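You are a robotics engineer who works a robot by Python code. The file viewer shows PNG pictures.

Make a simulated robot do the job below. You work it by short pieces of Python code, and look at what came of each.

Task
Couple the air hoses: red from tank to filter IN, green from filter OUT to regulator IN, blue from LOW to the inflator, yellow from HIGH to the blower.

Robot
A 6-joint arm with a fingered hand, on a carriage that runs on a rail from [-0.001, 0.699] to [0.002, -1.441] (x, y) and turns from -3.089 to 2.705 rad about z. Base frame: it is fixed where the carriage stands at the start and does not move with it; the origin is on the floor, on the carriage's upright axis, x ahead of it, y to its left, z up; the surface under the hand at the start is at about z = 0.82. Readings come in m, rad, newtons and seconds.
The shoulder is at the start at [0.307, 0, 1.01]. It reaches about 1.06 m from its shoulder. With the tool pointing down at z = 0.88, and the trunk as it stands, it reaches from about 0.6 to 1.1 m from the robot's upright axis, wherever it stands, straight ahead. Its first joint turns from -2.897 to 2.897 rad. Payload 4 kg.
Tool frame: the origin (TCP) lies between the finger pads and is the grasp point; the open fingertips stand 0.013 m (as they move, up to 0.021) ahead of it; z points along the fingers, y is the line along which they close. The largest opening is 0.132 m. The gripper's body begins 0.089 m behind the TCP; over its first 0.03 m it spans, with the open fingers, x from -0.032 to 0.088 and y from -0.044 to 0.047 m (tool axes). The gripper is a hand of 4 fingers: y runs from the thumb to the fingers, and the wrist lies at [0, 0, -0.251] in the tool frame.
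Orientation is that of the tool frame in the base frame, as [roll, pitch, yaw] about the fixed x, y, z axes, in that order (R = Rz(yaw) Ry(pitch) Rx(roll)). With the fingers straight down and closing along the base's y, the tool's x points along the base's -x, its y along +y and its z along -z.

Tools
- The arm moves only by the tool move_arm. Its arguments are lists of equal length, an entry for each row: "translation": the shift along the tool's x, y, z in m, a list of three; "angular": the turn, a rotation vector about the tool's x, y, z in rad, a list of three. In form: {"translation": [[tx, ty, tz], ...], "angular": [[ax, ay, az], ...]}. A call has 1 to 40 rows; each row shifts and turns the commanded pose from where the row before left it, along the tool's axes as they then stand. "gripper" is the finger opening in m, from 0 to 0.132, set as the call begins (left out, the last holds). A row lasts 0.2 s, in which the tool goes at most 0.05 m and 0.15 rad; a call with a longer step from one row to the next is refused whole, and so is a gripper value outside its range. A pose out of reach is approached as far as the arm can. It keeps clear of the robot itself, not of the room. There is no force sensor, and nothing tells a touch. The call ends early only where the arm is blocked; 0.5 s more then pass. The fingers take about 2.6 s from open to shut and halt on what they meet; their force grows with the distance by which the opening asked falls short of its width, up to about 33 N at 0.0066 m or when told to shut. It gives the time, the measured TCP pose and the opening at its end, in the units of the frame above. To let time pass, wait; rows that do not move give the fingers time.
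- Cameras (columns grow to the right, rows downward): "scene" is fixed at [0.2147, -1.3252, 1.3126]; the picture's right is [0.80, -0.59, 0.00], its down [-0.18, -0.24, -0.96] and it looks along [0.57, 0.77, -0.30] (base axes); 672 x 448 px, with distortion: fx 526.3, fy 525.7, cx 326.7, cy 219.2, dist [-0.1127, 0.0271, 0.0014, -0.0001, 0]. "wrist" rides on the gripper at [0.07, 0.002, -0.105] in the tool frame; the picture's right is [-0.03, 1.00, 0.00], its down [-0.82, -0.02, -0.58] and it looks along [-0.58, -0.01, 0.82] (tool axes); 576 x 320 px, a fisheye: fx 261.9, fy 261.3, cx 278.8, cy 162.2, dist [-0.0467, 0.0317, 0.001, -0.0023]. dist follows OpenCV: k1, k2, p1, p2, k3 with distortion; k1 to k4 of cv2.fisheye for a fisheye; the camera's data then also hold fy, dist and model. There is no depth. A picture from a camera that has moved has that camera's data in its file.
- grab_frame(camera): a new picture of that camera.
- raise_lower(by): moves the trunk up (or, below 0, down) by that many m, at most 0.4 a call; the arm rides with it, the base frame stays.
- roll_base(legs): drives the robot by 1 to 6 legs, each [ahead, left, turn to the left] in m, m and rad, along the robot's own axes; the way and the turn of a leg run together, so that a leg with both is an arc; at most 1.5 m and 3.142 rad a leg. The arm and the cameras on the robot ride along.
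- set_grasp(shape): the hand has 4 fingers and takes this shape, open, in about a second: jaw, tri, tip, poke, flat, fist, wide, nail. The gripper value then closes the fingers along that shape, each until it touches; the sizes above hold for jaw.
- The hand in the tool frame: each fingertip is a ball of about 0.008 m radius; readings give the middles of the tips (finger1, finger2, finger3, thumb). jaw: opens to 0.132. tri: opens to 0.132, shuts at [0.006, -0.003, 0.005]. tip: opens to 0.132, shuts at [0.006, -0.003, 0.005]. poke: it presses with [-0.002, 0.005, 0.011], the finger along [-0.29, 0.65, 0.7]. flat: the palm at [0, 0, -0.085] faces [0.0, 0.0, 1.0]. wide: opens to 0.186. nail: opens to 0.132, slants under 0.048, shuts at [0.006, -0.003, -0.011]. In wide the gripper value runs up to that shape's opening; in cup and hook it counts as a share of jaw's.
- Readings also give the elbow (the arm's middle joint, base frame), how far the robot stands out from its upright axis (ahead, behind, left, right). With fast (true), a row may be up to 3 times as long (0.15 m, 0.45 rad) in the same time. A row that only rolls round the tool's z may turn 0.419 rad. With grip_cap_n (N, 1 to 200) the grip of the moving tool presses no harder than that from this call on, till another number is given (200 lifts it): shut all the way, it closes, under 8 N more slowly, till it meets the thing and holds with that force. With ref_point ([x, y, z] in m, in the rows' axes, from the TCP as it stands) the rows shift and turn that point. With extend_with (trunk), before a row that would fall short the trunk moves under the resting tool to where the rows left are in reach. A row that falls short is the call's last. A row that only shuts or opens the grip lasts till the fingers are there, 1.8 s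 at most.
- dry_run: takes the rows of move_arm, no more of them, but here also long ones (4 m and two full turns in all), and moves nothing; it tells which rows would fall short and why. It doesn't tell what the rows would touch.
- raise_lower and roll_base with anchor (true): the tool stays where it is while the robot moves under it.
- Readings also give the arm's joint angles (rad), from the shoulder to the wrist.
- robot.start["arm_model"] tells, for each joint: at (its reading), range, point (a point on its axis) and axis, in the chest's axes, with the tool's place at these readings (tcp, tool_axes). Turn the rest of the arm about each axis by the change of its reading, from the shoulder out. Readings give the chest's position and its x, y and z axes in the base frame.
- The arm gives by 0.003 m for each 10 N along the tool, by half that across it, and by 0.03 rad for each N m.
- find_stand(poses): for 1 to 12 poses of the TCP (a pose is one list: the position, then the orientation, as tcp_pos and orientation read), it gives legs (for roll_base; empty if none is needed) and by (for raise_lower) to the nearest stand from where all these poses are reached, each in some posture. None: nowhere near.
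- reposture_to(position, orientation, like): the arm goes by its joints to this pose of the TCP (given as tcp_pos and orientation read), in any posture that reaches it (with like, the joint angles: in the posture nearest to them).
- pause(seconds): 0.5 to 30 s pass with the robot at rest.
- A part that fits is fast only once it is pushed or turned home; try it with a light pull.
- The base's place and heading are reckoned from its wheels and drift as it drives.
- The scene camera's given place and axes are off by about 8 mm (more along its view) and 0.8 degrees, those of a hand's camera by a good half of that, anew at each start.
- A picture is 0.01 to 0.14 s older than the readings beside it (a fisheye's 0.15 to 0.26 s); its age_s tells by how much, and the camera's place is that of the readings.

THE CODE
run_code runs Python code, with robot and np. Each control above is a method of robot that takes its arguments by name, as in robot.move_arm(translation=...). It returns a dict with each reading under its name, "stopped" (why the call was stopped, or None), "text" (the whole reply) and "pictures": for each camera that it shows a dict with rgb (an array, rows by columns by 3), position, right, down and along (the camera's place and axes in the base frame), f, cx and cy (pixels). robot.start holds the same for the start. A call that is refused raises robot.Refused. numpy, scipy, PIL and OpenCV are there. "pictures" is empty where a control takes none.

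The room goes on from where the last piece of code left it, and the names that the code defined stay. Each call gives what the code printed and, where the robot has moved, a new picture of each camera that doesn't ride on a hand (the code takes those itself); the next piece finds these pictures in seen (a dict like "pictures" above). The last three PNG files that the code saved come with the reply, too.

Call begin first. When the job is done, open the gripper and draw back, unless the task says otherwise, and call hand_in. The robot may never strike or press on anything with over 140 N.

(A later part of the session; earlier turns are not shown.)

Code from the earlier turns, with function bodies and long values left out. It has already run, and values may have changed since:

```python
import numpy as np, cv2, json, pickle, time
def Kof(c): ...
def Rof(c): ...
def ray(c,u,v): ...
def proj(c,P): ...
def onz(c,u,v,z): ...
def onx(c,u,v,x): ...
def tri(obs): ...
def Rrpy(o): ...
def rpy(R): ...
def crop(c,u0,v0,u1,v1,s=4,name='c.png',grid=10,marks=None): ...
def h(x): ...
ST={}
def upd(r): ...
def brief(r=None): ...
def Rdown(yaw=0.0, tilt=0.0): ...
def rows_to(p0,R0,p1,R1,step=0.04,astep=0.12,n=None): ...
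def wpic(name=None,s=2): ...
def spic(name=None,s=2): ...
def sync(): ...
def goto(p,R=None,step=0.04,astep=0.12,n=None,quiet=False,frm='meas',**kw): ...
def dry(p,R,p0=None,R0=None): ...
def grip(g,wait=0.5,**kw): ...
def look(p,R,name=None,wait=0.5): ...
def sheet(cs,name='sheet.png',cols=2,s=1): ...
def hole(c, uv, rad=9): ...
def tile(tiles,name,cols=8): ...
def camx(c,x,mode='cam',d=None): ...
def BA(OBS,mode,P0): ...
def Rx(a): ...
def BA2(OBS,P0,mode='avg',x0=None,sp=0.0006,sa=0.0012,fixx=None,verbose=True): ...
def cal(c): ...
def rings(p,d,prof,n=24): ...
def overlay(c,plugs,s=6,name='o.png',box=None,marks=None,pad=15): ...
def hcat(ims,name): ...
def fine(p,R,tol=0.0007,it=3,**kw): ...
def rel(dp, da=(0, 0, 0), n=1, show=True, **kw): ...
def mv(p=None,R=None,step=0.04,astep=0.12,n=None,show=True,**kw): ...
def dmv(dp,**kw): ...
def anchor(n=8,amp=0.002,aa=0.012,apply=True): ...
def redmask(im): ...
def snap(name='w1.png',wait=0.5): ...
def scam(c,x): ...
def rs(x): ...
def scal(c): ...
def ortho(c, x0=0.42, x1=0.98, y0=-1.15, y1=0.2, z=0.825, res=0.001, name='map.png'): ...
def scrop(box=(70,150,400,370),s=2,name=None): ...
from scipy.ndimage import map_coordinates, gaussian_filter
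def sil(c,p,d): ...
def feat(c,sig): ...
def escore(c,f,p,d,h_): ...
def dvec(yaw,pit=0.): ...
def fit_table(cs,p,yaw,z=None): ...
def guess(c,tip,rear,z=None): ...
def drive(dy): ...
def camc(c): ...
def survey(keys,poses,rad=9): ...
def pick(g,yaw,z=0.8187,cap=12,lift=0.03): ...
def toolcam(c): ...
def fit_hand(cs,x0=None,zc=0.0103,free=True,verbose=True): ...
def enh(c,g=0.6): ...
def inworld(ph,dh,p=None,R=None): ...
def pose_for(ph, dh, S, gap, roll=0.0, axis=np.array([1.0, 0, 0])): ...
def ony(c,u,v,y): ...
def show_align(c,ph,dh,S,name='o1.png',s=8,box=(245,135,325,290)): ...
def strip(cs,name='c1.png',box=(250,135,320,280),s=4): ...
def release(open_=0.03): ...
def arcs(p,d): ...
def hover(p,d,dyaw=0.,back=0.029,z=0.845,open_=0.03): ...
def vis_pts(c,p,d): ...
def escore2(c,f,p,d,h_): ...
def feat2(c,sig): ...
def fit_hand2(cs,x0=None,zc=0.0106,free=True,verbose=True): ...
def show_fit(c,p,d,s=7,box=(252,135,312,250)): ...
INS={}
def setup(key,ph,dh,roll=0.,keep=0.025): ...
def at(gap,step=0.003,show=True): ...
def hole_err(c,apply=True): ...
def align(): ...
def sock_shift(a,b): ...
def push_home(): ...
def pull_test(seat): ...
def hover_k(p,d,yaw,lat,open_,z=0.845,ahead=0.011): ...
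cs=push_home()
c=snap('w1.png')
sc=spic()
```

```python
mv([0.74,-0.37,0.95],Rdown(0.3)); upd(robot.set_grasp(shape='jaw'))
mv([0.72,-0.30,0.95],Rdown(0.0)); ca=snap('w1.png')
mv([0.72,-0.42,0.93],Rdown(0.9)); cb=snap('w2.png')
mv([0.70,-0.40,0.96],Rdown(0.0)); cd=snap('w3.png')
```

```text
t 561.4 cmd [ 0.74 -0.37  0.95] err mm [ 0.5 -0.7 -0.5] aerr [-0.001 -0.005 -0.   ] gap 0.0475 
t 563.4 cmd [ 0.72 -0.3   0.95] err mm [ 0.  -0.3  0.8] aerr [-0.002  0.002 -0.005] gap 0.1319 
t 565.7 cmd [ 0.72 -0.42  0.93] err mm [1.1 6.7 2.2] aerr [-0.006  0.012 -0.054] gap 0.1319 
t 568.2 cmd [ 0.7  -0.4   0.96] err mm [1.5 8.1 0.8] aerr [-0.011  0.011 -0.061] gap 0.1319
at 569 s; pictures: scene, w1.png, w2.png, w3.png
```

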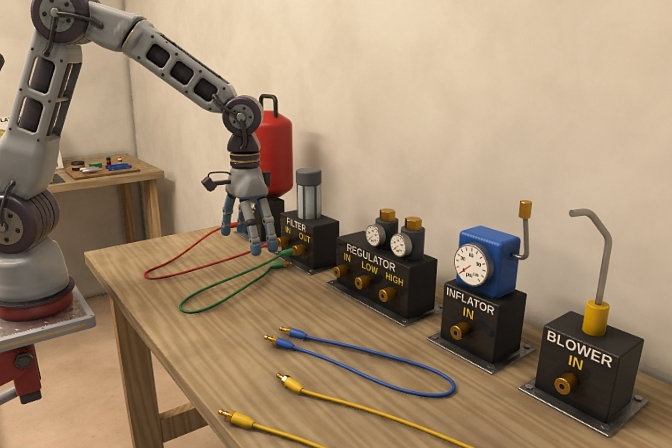

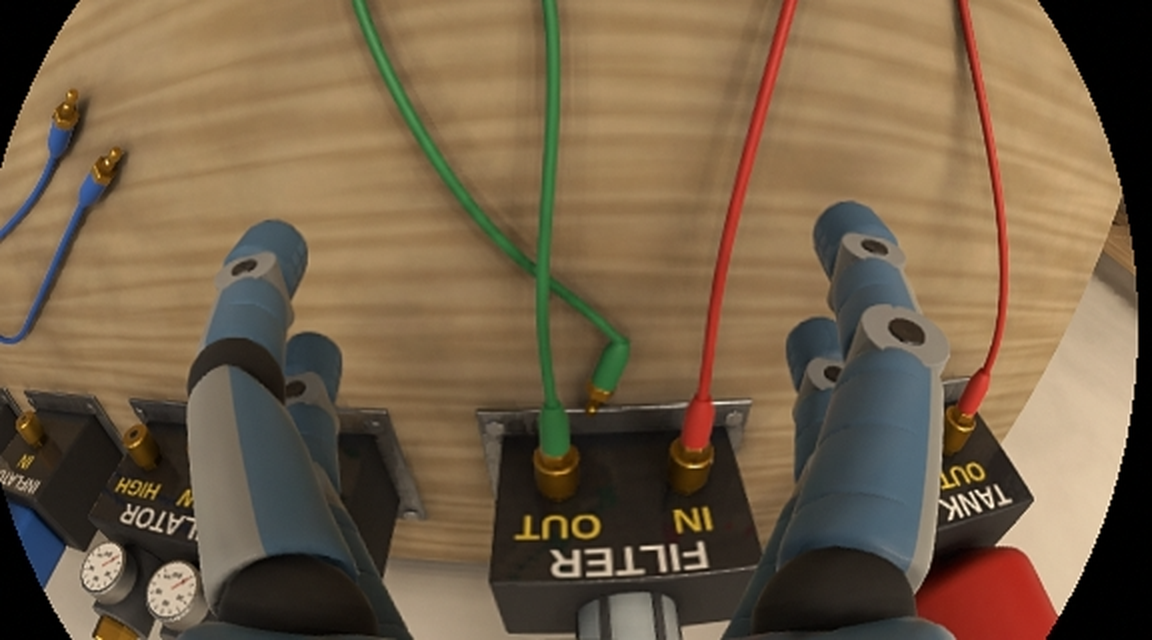

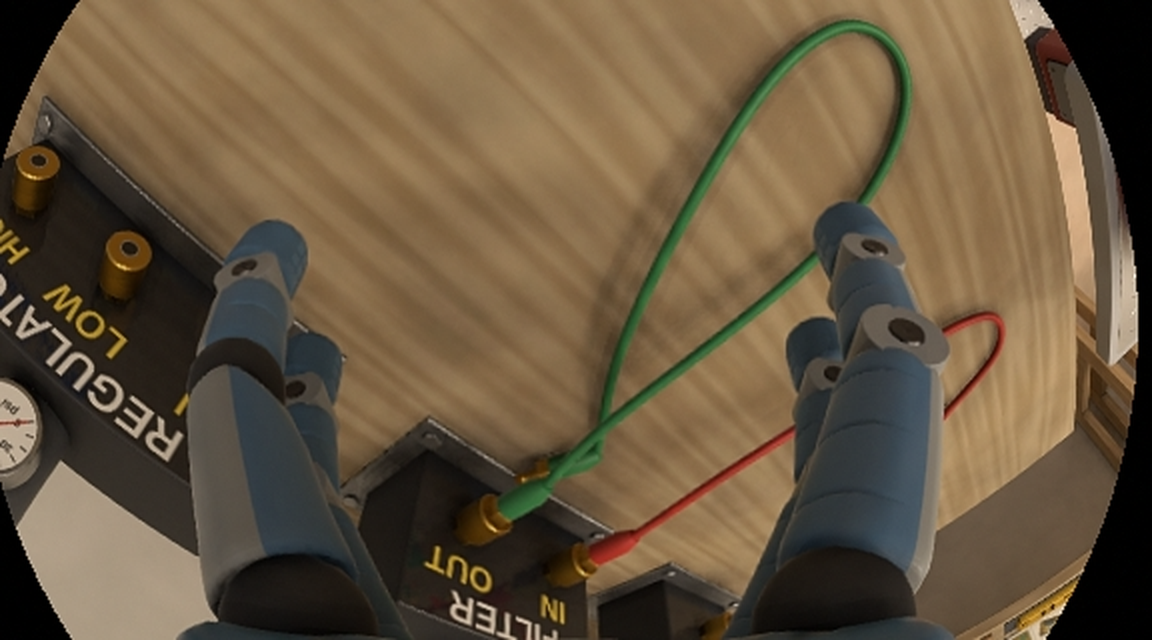

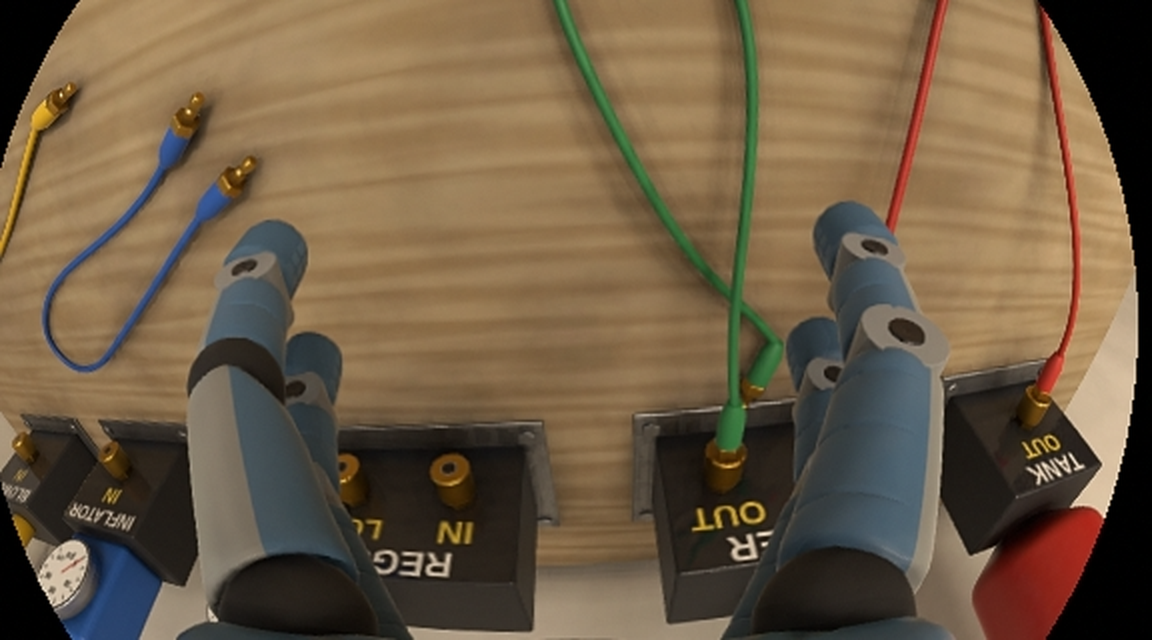

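```python
sync(); anchor(8)
def greenness(c):
    im=c['rgb'].astype(float); return gaussian_filter((im[...,1]-im[...,0])/(im.sum(2)+30)*3,0.8)
def depth_scan(c1,uvs,others,fn=greenness,zr=(0.822,0.875)):
    out=[]; G=[(camc(o),fn(o)) for o in others]; cc=camc(c1)
    for uv in uvs:
        zs=np.arange(zr[0],zr[1],0.0005); P=np.array([onz(cc,*uv,z) for z in zs]); sc_=0
        for o,g_ in G:
            q=proj(o,P); sc_=sc_+map_coordinates(g_,[q[:,1],q[:,0]],order=1,mode='nearest')
        w_=np.clip(sc_-0.7*sc_.max(),0,None); i=np.argmax(sc_); m=np.abs(zs-zs[i])<0.008
        z=(zs*w_*m).sum()/(w_*m).sum(); out.append(onz(cc,*uv,z)); print(uv,out[-1],round(sc_.max(),2))
    return np.array(out)
G=greenness(ca)
def ridge(G,v,u0,u1):
    r=np.clip(G[v,u0:u1]-0.5*G[v,u0:u1].max(),0,None); return (np.arange(u0,u1)*r).sum()/r.sum()
uvB=[(ridge(G,v,u-12,u+12),v) for u,v in [(183,10),(192,30),(202,50),(215,72),(230,95),(248,116),(290,150)]]
LB=depth_scan(ca,uvB,[cb,cd])
uvA=[(ridge(G,v,265,285),v) for v in (10,50,90,170)]
LA=depth_scan(ca,uvA,[cb,cd])
```

```text
anchor mean mm [0.38 0.08 0.  ] rad [ 0.0009 -0.002  -0.0003] sd [0.68 0.7  0.66] [0.0011 0.0007 0.0026]
(np.float64(182.31767154375356), 10) [ 0.6449 -0.3811  0.8299] 1.05
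(np.float64(190.5762997335174), 30) [ 0.6646 -0.3748  0.8324] 1.16
(np.float64(200.47374574662385), 50) [ 0.684  -0.3674  0.8342] 1.15
(np.float64(213.30426972374124), 72) [ 0.7055 -0.3579  0.8353] 1.2
(np.float64(228.93670013951862), 95) [ 0.7287 -0.3461  0.8358] 1.19
(np.float64(246.44455263075625), 116) [ 0.7516 -0.3323  0.8344] 1.21
(np.float64(286.64463512277894), 150) [ 0.796  -0.2953  0.8273] 1.23
(np.float64(275.0571987693455), 10) [ 0.6544 -0.3013  0.8316] 1.09
(np.float64(276.035539748945), 50) [ 0.6893 -0.3018  0.8365] 1.14
(np.float64(273.91499080668177), 90) [ 0.7237 -0.305   0.8432] 1.14
(np.float64(271.5267344345909), 170) [ 0.7958 -0.3103  0.8613] 1.13
at 573 s; pictures: scene
```

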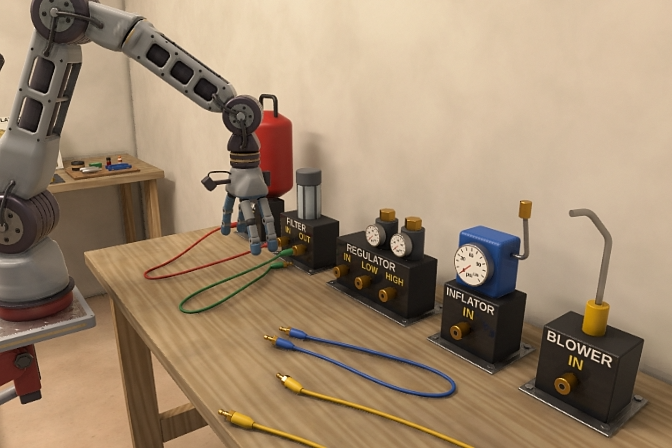

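```python
upd(robot.set_grasp(shape='nail'))
mv([0.7055,-0.358,0.89],Rdown(0.45),gripper=0.016); upd(robot.pause(seconds=1.5))
mv([0.7055,-0.358,0.85],step=0.012); c0=snap(None)
mv([0.7055,-0.358,0.8235],step=0.007); c1=snap(None)
grip(0.0,wait=0.7,grip_cap_n=8); c2=snap(None)
mv([0.685,-0.39,0.83],Rdown(0.3),step=0.006,astep=0.03); c3=snap(None)
sheet([c0,c1,c2,c3])
```

```text
t 575.1 cmd [ 0.7055 -0.358   0.89  ] err mm [-0.4 -0.6 -0.8] aerr [-0.004 -0.002  0.001] gap 0.0675 
t 578.0 cmd [ 0.7055 -0.358   0.85  ] err mm [ 1.1  0.3 -1. ] aerr [-0.004 -0.002 -0.   ] gap 0.0161 
t 579.6 cmd [ 0.7055 -0.358   0.8235] err mm [ 0.5 -0.5 -1.1] aerr [-0.002 -0.001 -0.   ] gap 0.0161 
gap 0.0004 [[0.0184, 0.0091, -0.0106], [-0.0182, 0.0081, -0.0103], [-0.0183, -0.0087, -0.0099], [0.0183, -0.0088, -0.0101]]
t 584.5 cmd [ 0.685 -0.39   0.83 ] err mm [-0.7  1.4  0.4] aerr [ 0.001 -0.008  0.004] gap 0.0004
at 585 s; pictures: scene, sheet.png
```

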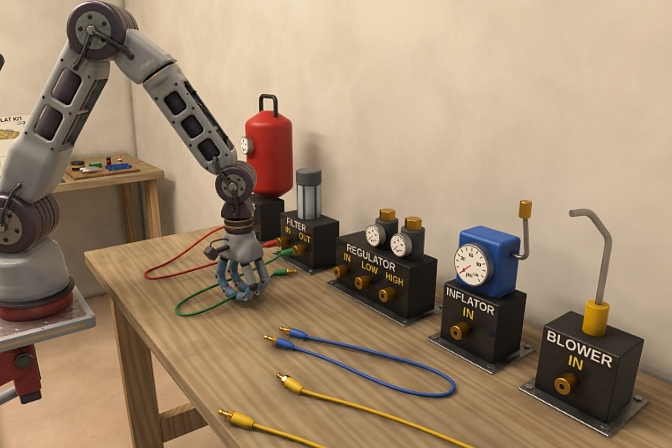

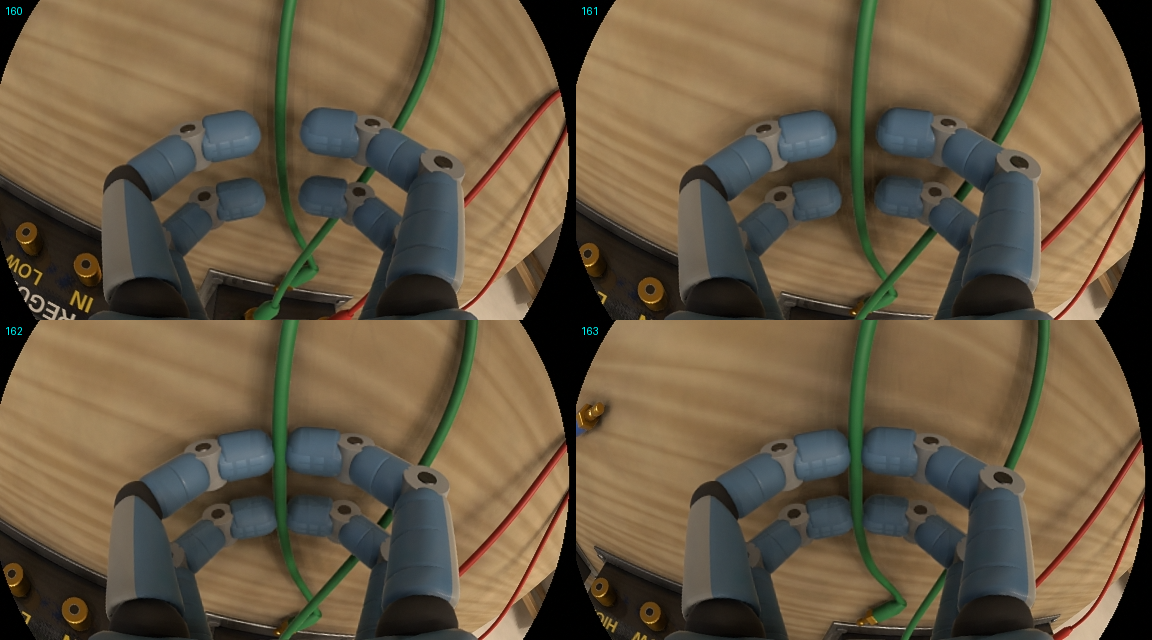

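```python
mv([0.665,-0.43,0.824],Rdown(0.1),step=0.006,astep=0.03); c0=snap(None)
mv([0.655,-0.45,0.822],Rdown(0.0),step=0.006,astep=0.03); c1=snap('w1.png')
sc=spic(); crop(sc,160,210,360,350,s=5,name='c1.png',grid=0)
```

```text
t 587.0 cmd [ 0.665 -0.43   0.824] err mm [0.5 0.7 0.5] aerr [-0.002 -0.003  0.002] gap 0.0004 
t 588.7 cmd [ 0.655 -0.45   0.822] err mm [ 2.   1.  -1.7] aerr [-0.    -0.004 -0.002] gap 0.0004
at 589 s; pictures: scene, w1.png, c1.png
```

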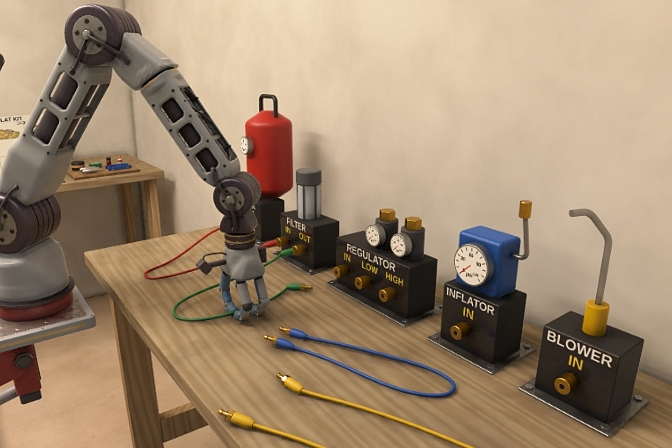

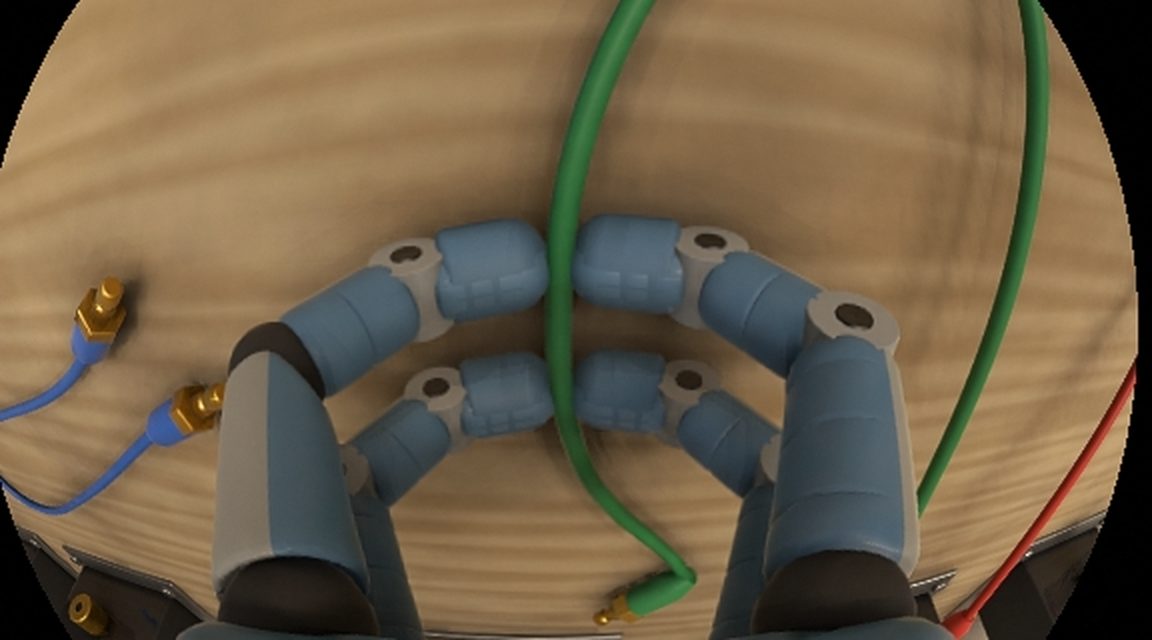

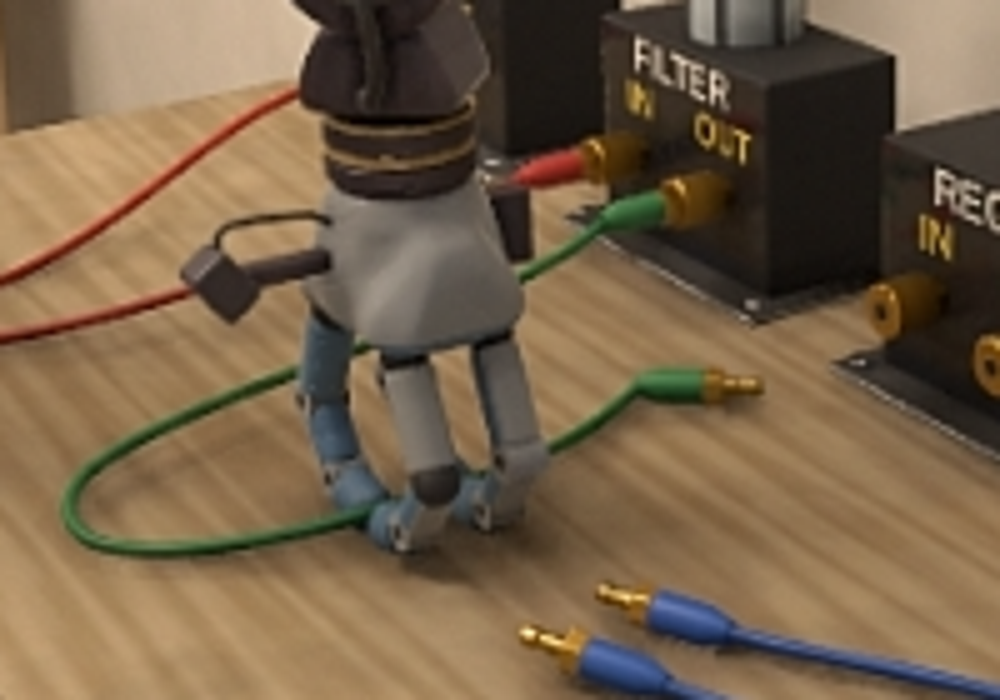

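```python
mv([0.645,-0.465,0.820],Rdown(0.0),step=0.005,astep=0.03)
grip(0.02,wait=1.0); c0=snap(None)
mv([0.645,-0.455,0.820],step=0.003); c1=snap(None)
sheet([c0,c1])
```

```text
t 590.5 cmd [ 0.645 -0.465  0.82 ] err mm [-0.1  0.5 -0.8] aerr [-0.002 -0.004  0.   ] gap 0.0004 
gap 0.0205 [[0.0176, 0.018, -0.011], [-0.0178, 0.0177, -0.0111], [-0.0182, -0.0178, -0.0105], [0.0179, -0.0184, -0.0106]]
t 594.7 cmd [ 0.645 -0.455  0.82 ] err mm [ 1.1  0.6 -1.1] aerr [-0.002 -0.004  0.   ] gap 0.0201
at 595 s; pictures: scene, sheet.png
```

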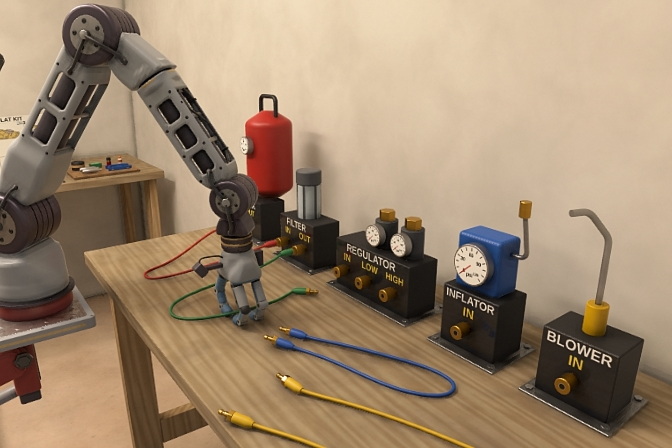

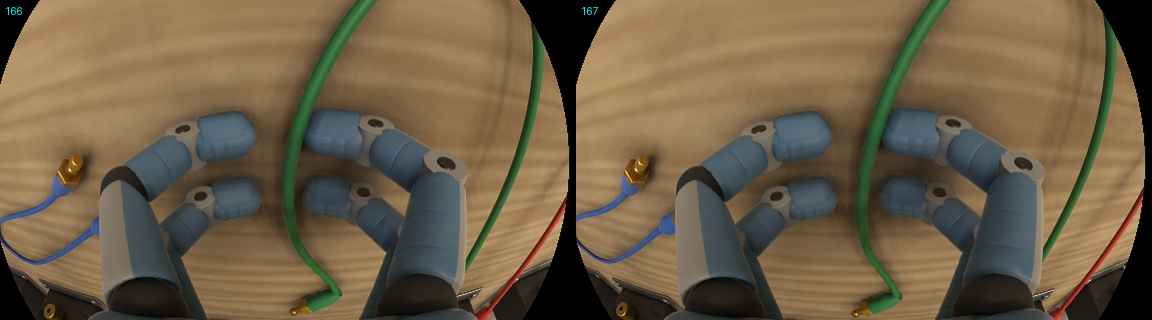

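```python
grip(0.04,wait=0.7); cs=[snap(None)]
mv([0.645,-0.44,0.820],step=0.002); cs.append(snap(None))
mv([0.645,-0.425,0.820],step=0.002); cs.append(snap(None))
sheet(cs)
```

```text
gap 0.0391 [[0.0179, 0.0292, -0.0111], [-0.0181, 0.0276, -0.0115], [-0.0183, -0.0274, -0.0101], [0.0181, -0.0275, -0.0116]]
t 599.5 cmd [ 0.645 -0.44   0.82 ] err mm [ 0.7  0.1 -0.3] aerr [-0.002 -0.004  0.   ] gap 0.0391 
t 601.9 cmd [ 0.645 -0.425  0.82 ] err mm [ 1.8  0.6 -0.2] aerr [-0.002 -0.004  0.   ] gap 0.0391
at 602 s; pictures: scene, sheet.png
```

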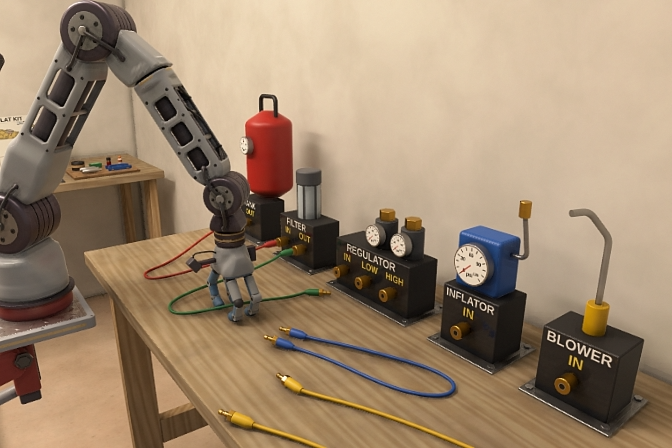

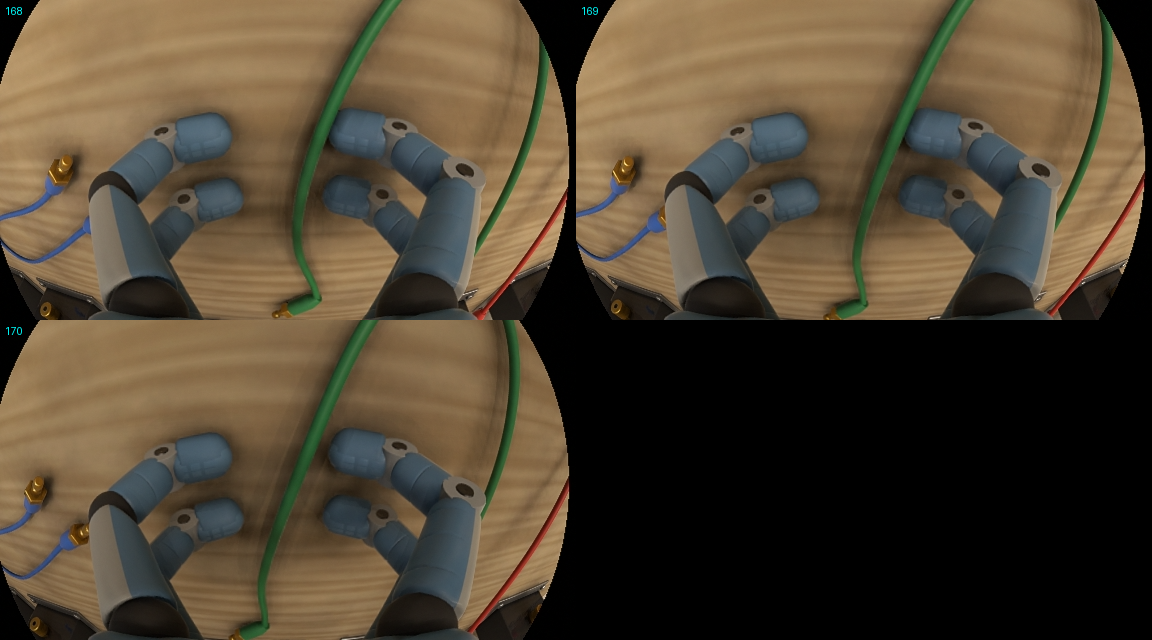

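```python
mv([0.645,-0.427,0.86],step=0.008)
mv([0.78,-0.44,0.91],Rdown(-0.3)); c=snap('w1.png')
```

```text
t 604.0 cmd [ 0.645 -0.427  0.86 ] err mm [ 0.1  1.9 -0.6] aerr [-0.002 -0.004  0.   ] gap 0.0391 
t 605.3 cmd [ 0.78 -0.44  0.91] err mm [0.2 1.3 0.7] aerr [ 0.002 -0.001  0.002] gap 0.0391
at 606 s; pictures: scene, w1.png
```

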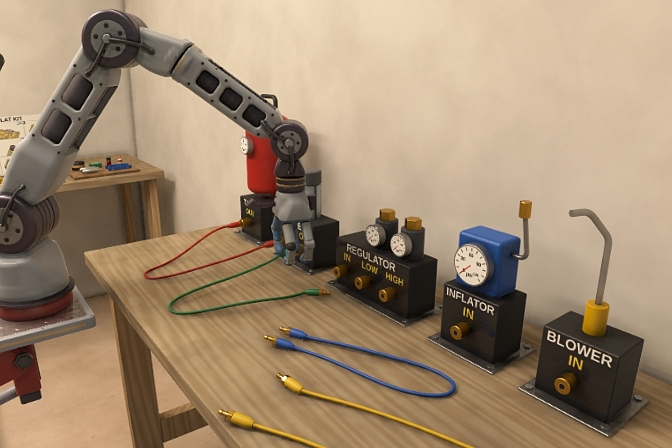

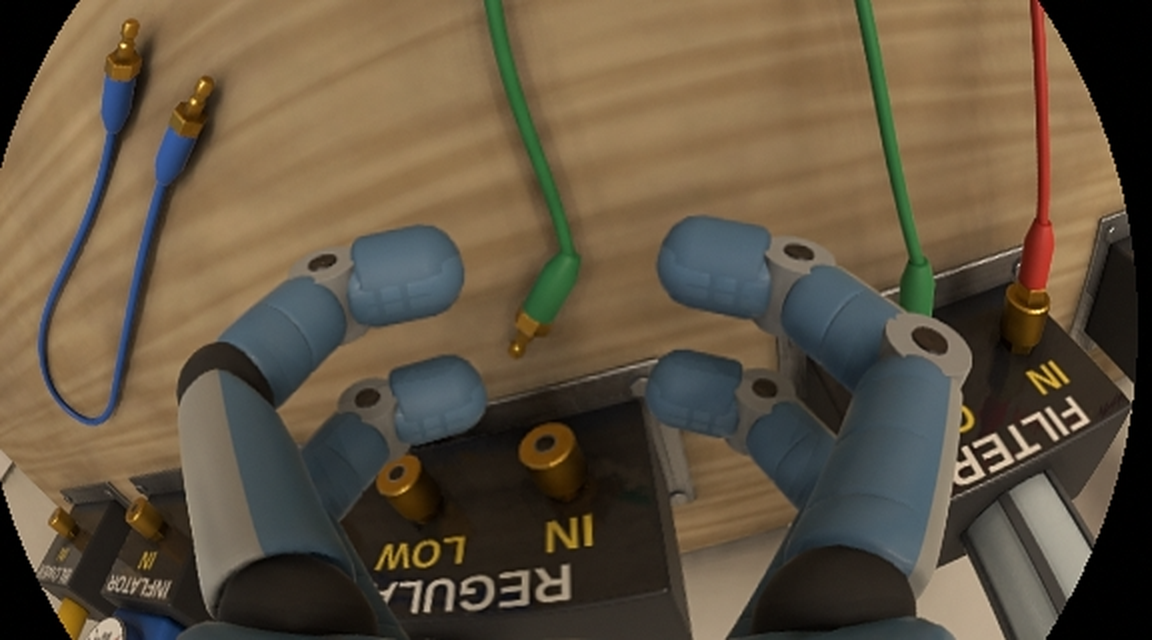

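```python
cc=camc(c); p,d=fit_table(cc,*guess(cc,(257.5,176),(285,128)))
yaw=np.arctan2(d[1],d[0])+0.38
p,d,g=hover_k(p,d,yaw,-0.007,0.036,ahead=0.0105)
c0,c1,c2=pick(g,yaw)
ph,dh,xh=fit_hand2(c2); show_fit(c2,ph,dh).save('o1.png')
```

```text
plug hexfront [ 0.8358 -0.4704  0.8288] yaw -0.792 score 0.663
anchor mean mm [-0.14  1.26 -0.28] rad [ 0.0021 -0.0049  0.0016] sd [0.88 1.02 0.48] [0.0009 0.0008 0.0022]
plug hexfront [ 0.8359 -0.4707  0.8288] yaw -0.789 score 0.643
t 615.0 cmd [ 0.8146 -0.453   0.8187] err mm [-1.1  0.2  0. ] aerr [-0.006  0.    -0.   ] gap 0.0352 
gap 0.0049 [[0.0179, 0.0069, -0.0101], [-0.0181, 0.0123, -0.011], [-0.0176, -0.0133, -0.0109], [0.0186, -0.0111, -0.01]]
gap 0.0039 [[0.0182, 0.0063, -0.0104], [-0.018, 0.0115, -0.0123], [-0.0179, -0.0135, -0.0104], [0.0191, -0.01, -0.0093]]
t 622.4 cmd [ 0.8146 -0.453   0.8487] err mm [-2.6  0.2  1.6] aerr [-0.006  0.    -0.   ] gap 0.0039 
in hand: hexfront mm [30.5  1.  10.8] tip [48.4  1.8 11.2] yaw 0.044 pitch 0.020 score 0.635
at 623 s; pictures: scene, w1.png, c1.png, o1.png
```

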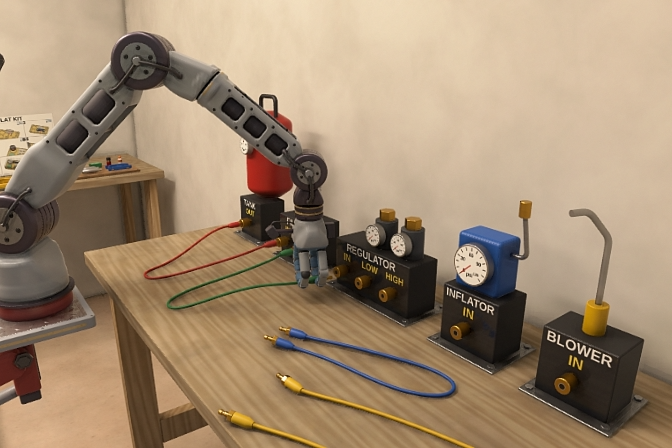

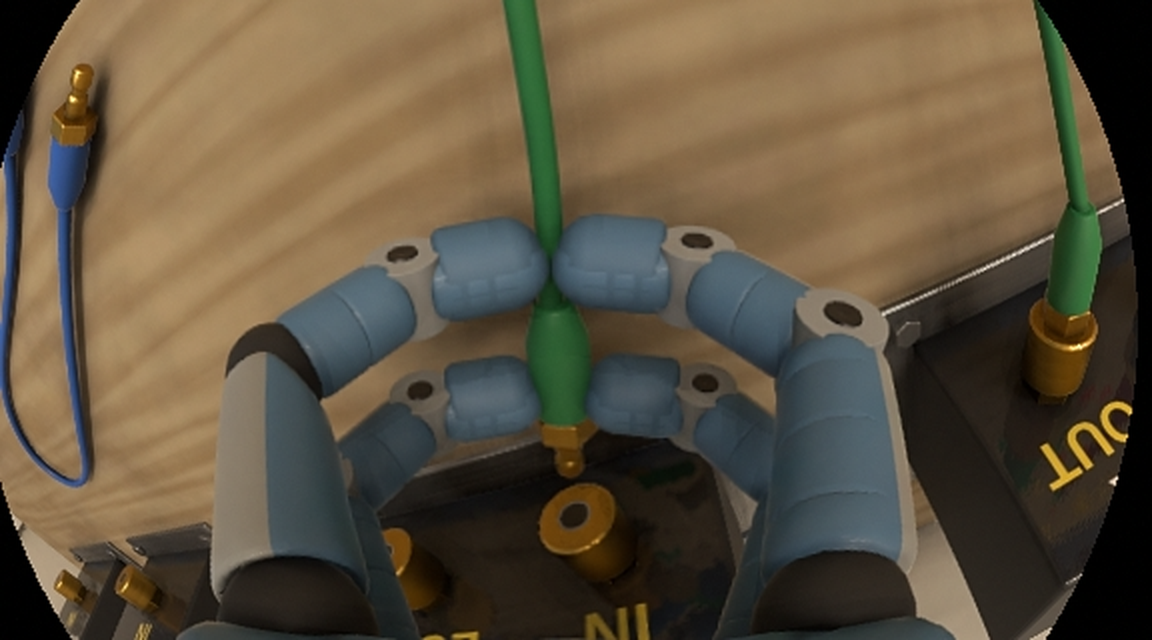

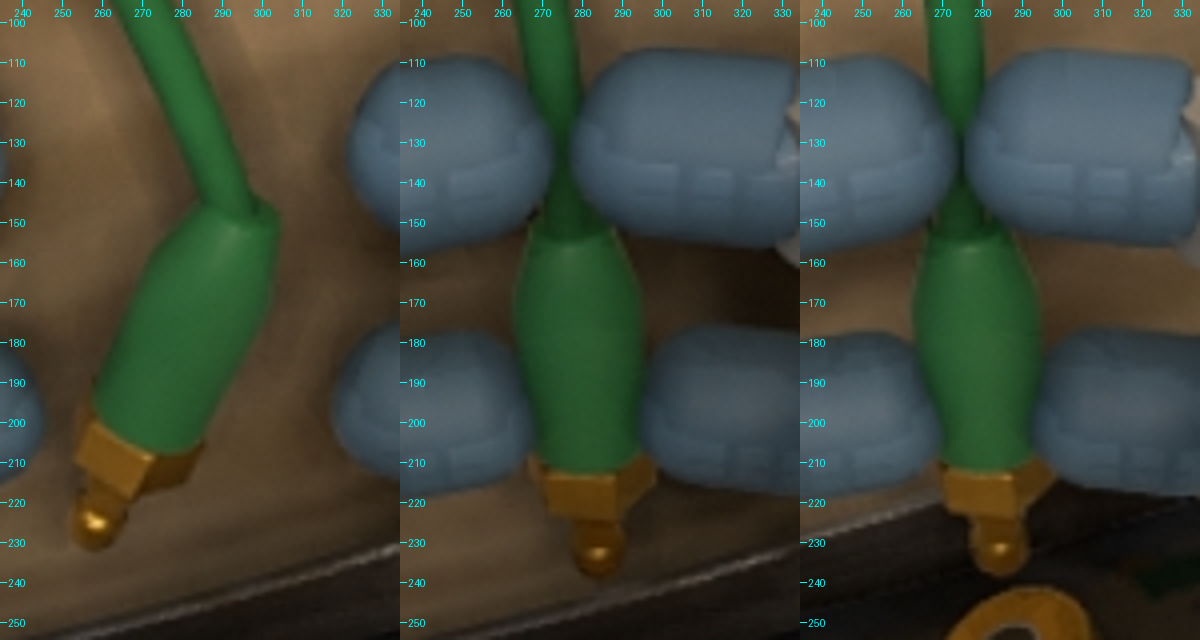

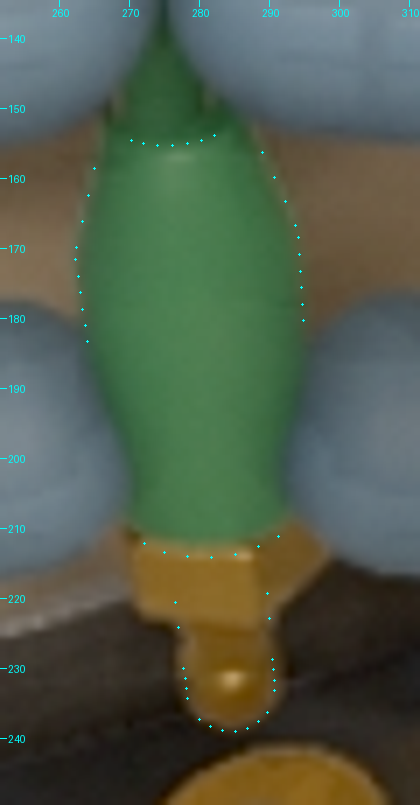

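```python
mv([0.785,-0.46,0.84],Rdown(-0.2),step=0.006,astep=0.04); mv([0.785,-0.465,0.826],Rdown(-0.1),step=0.006,astep=0.04)
mv([0.785,-0.465,0.8205]); grip(0.022,wait=0.7)
mv([0.786,-0.465,0.818]); c0=snap(None); fit_hand2(c0,xh,0.0098)
grip(0.0,wait=1.0,grip_cap_n=5); c1=snap(None)
dmv([0,0,0.008],step=0.004,show=False); grip(0.0,wait=0.7,grip_cap_n=12)
dmv([0,0,0.03],step=0.008); c2=snap('w1.png')
hcat([crop(c,235,95,335,255,s=4,name=None) for c in (c0,c1,c2)],'c1.png')
ph,dh,xh=fit_hand2(c2); show_fit(c2,ph,dh).save('o1.png')
```

```text
t 624.4 cmd [ 0.785 -0.46   0.84 ] err mm [ 0.5 -0.2  0. ] aerr [-0.002  0.003 -0.005] gap 0.0038 
t 625.4 cmd [ 0.785 -0.465  0.826] err mm [ 0.8 -0.3  0.7] aerr [-0.     0.005 -0.003] gap 0.0038 
t 626.0 cmd [ 0.785  -0.465   0.8205] err mm [1.8 1.4 0.3] aerr [ 0.     0.006 -0.002] gap 0.0038 
gap 0.0232 [[0.0187, 0.0194, -0.0112], [-0.018, 0.0189, -0.0122], [-0.0176, -0.0192, -0.0104], [0.0191, -0.0186, -0.012]]
t 628.3 cmd [ 0.786 -0.465  0.818] err mm [ 0.4 -0.4  1.4] aerr [ 0.     0.006 -0.002] gap 0.0232 
in hand: hexfront mm [34.3  1.5  8.6] tip [51.9 -1.4  6.8] yaw -0.162 pitch -0.100 score 0.428
gap 0.0044 [[0.0178, 0.0077, -0.0104], [-0.0175, 0.0136, -0.0112], [-0.0186, -0.0147, -0.0115], [0.0194, -0.0086, -0.0098]]
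gap 0.0035 [[0.0171, 0.0078, -0.0098], [-0.0176, 0.0111, -0.0119], [-0.0179, -0.0139, -0.0112], [0.0194, -0.0086, -0.0098]]
t 635.4 cmd [ 0.786 -0.465  0.856] err mm [ 0.4 -0.4  1.2] aerr [ 0.001  0.003 -0.003] gap 0.0035 
in hand: hexfront mm [31.8 -2.9 12.1] tip [49.4 -0.3 14.4] yaw 0.150 pitch 0.125 score 0.427
at 636 s; pictures: scene, w1.png, c1.png, o1.png
```

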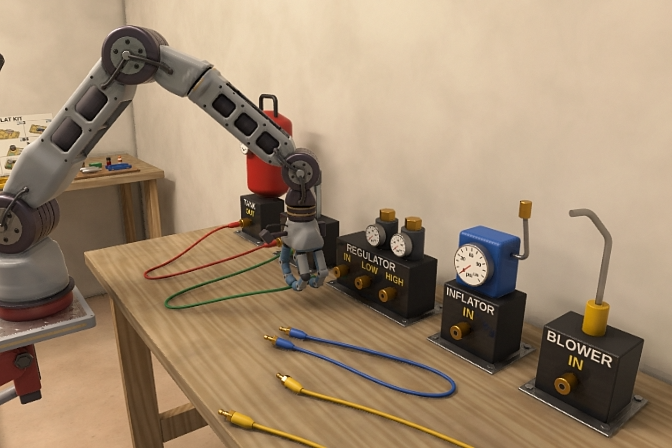

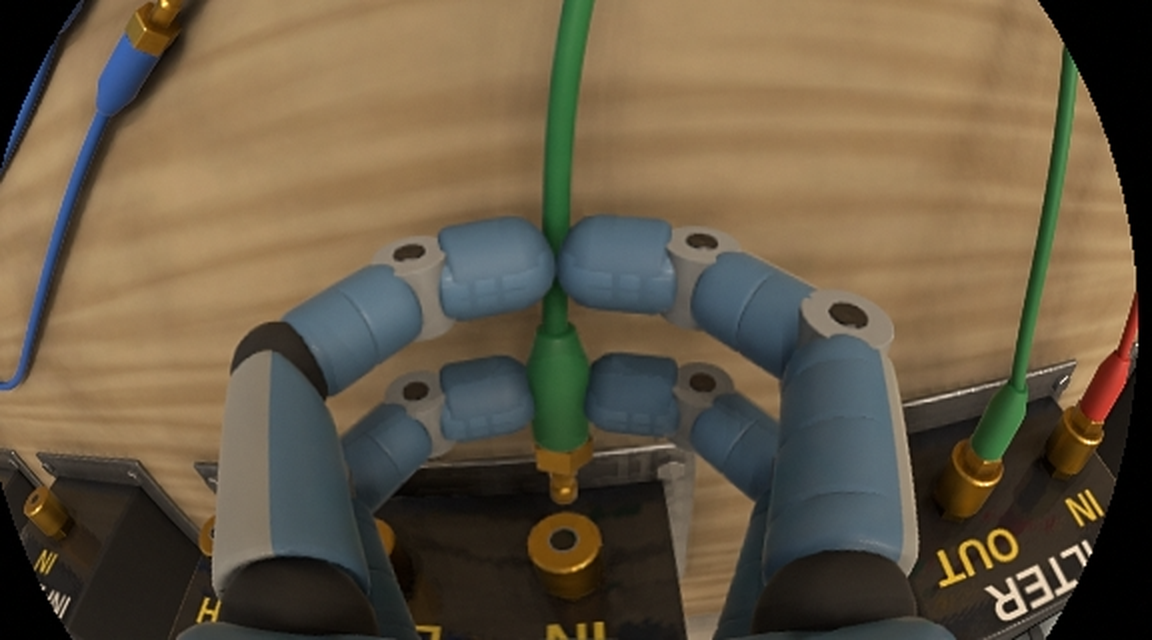

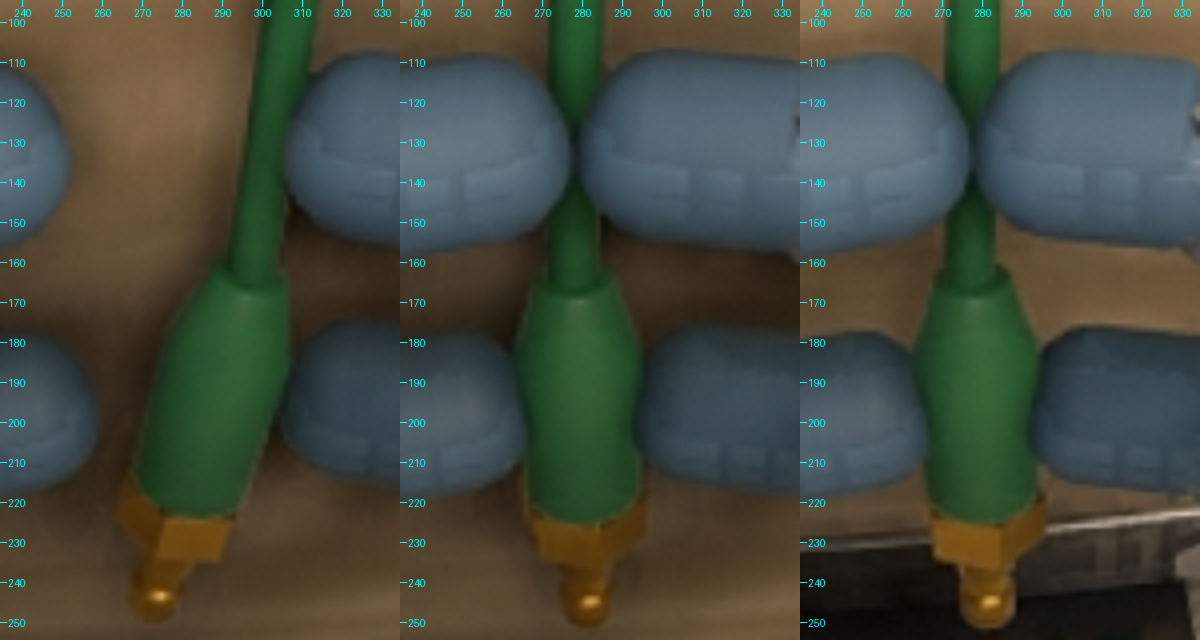

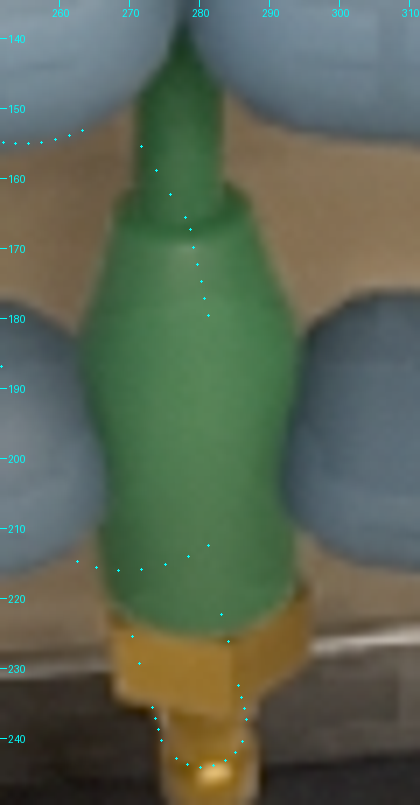

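```python
mv([0.786,-0.46,0.826],step=0.008); mv([0.786,-0.46,0.8205]); grip(0.022,wait=1.0)
c0=snap(None); ph,dh,xh=fit_hand2(c0,[27,3,-6,0],0.0085); show_fit(c0,ph,dh,box=(245,135,325,265)).save('o1.png')
```

```text
t 637.1 cmd [ 0.786 -0.46   0.826] err mm [ 0.9 -1.3 -0.3] aerr [ 0.001  0.006 -0.001] gap 0.0035 
t 637.5 cmd [ 0.786  -0.46    0.8205] err mm [ 1.  -0.6 -0.2] aerr [ 0.001  0.006 -0.001] gap 0.0035 
gap 0.0226 [[0.0182, 0.0198, -0.011], [-0.0181, 0.0187, -0.0113], [-0.0174, -0.0192, -0.0102], [0.0193, -0.0188, -0.0114]]
in hand: hexfront mm [39.   2.   8.6] tip [56.7 -0.9  8.7] yaw -0.160 pitch 0.007 score 0.350
at 640 s; pictures: scene, o1.png
```

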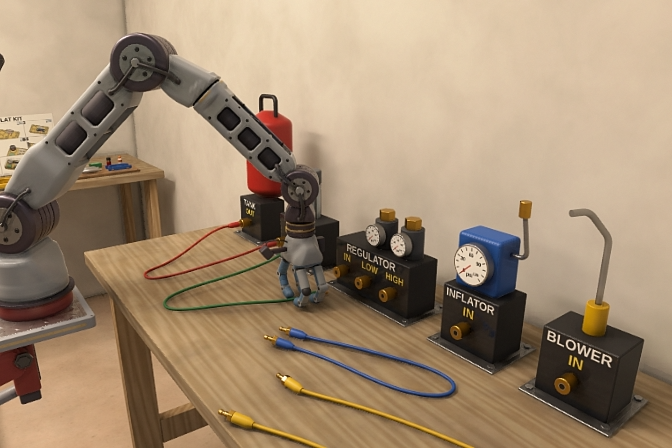

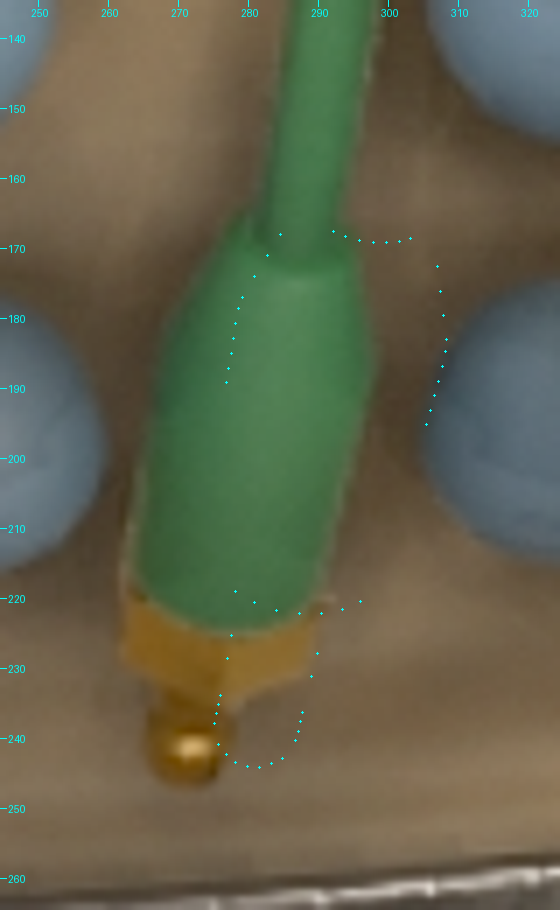

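```python
for x0 in ([29,-1,-5,-3],[29,-1,-5,0],[28,-2,-5,-5]):
    ph,dh,xh=fit_hand2(c0,x0,0.0090)
show_fit(c0,ph,dh,box=(245,135,325,265)).save('o1.png')
c1=snap('w1.png')
sc=spic(); u,v=proj(scal(sc),ST['p']).astype(int); crop(sc,u-50,v-35,u+40,v+20,s=12,name='c1.png')
```

```text
in hand: hexfront mm [41.1 -3.8  9.1] tip [58.8 -7.1  9.3] yaw -0.182 pitch 0.012 score 0.578
in hand: hexfront mm [41.1 -3.8  9.1] tip [58.8 -7.1  9.3] yaw -0.181 pitch 0.011 score 0.578
in hand: hexfront mm [38.1 -4.   7.9] tip [55.6 -7.5  6.2] yaw -0.195 pitch -0.093 score 0.501
at 641 s; pictures: scene, o1.png, w1.png, c1.png
```

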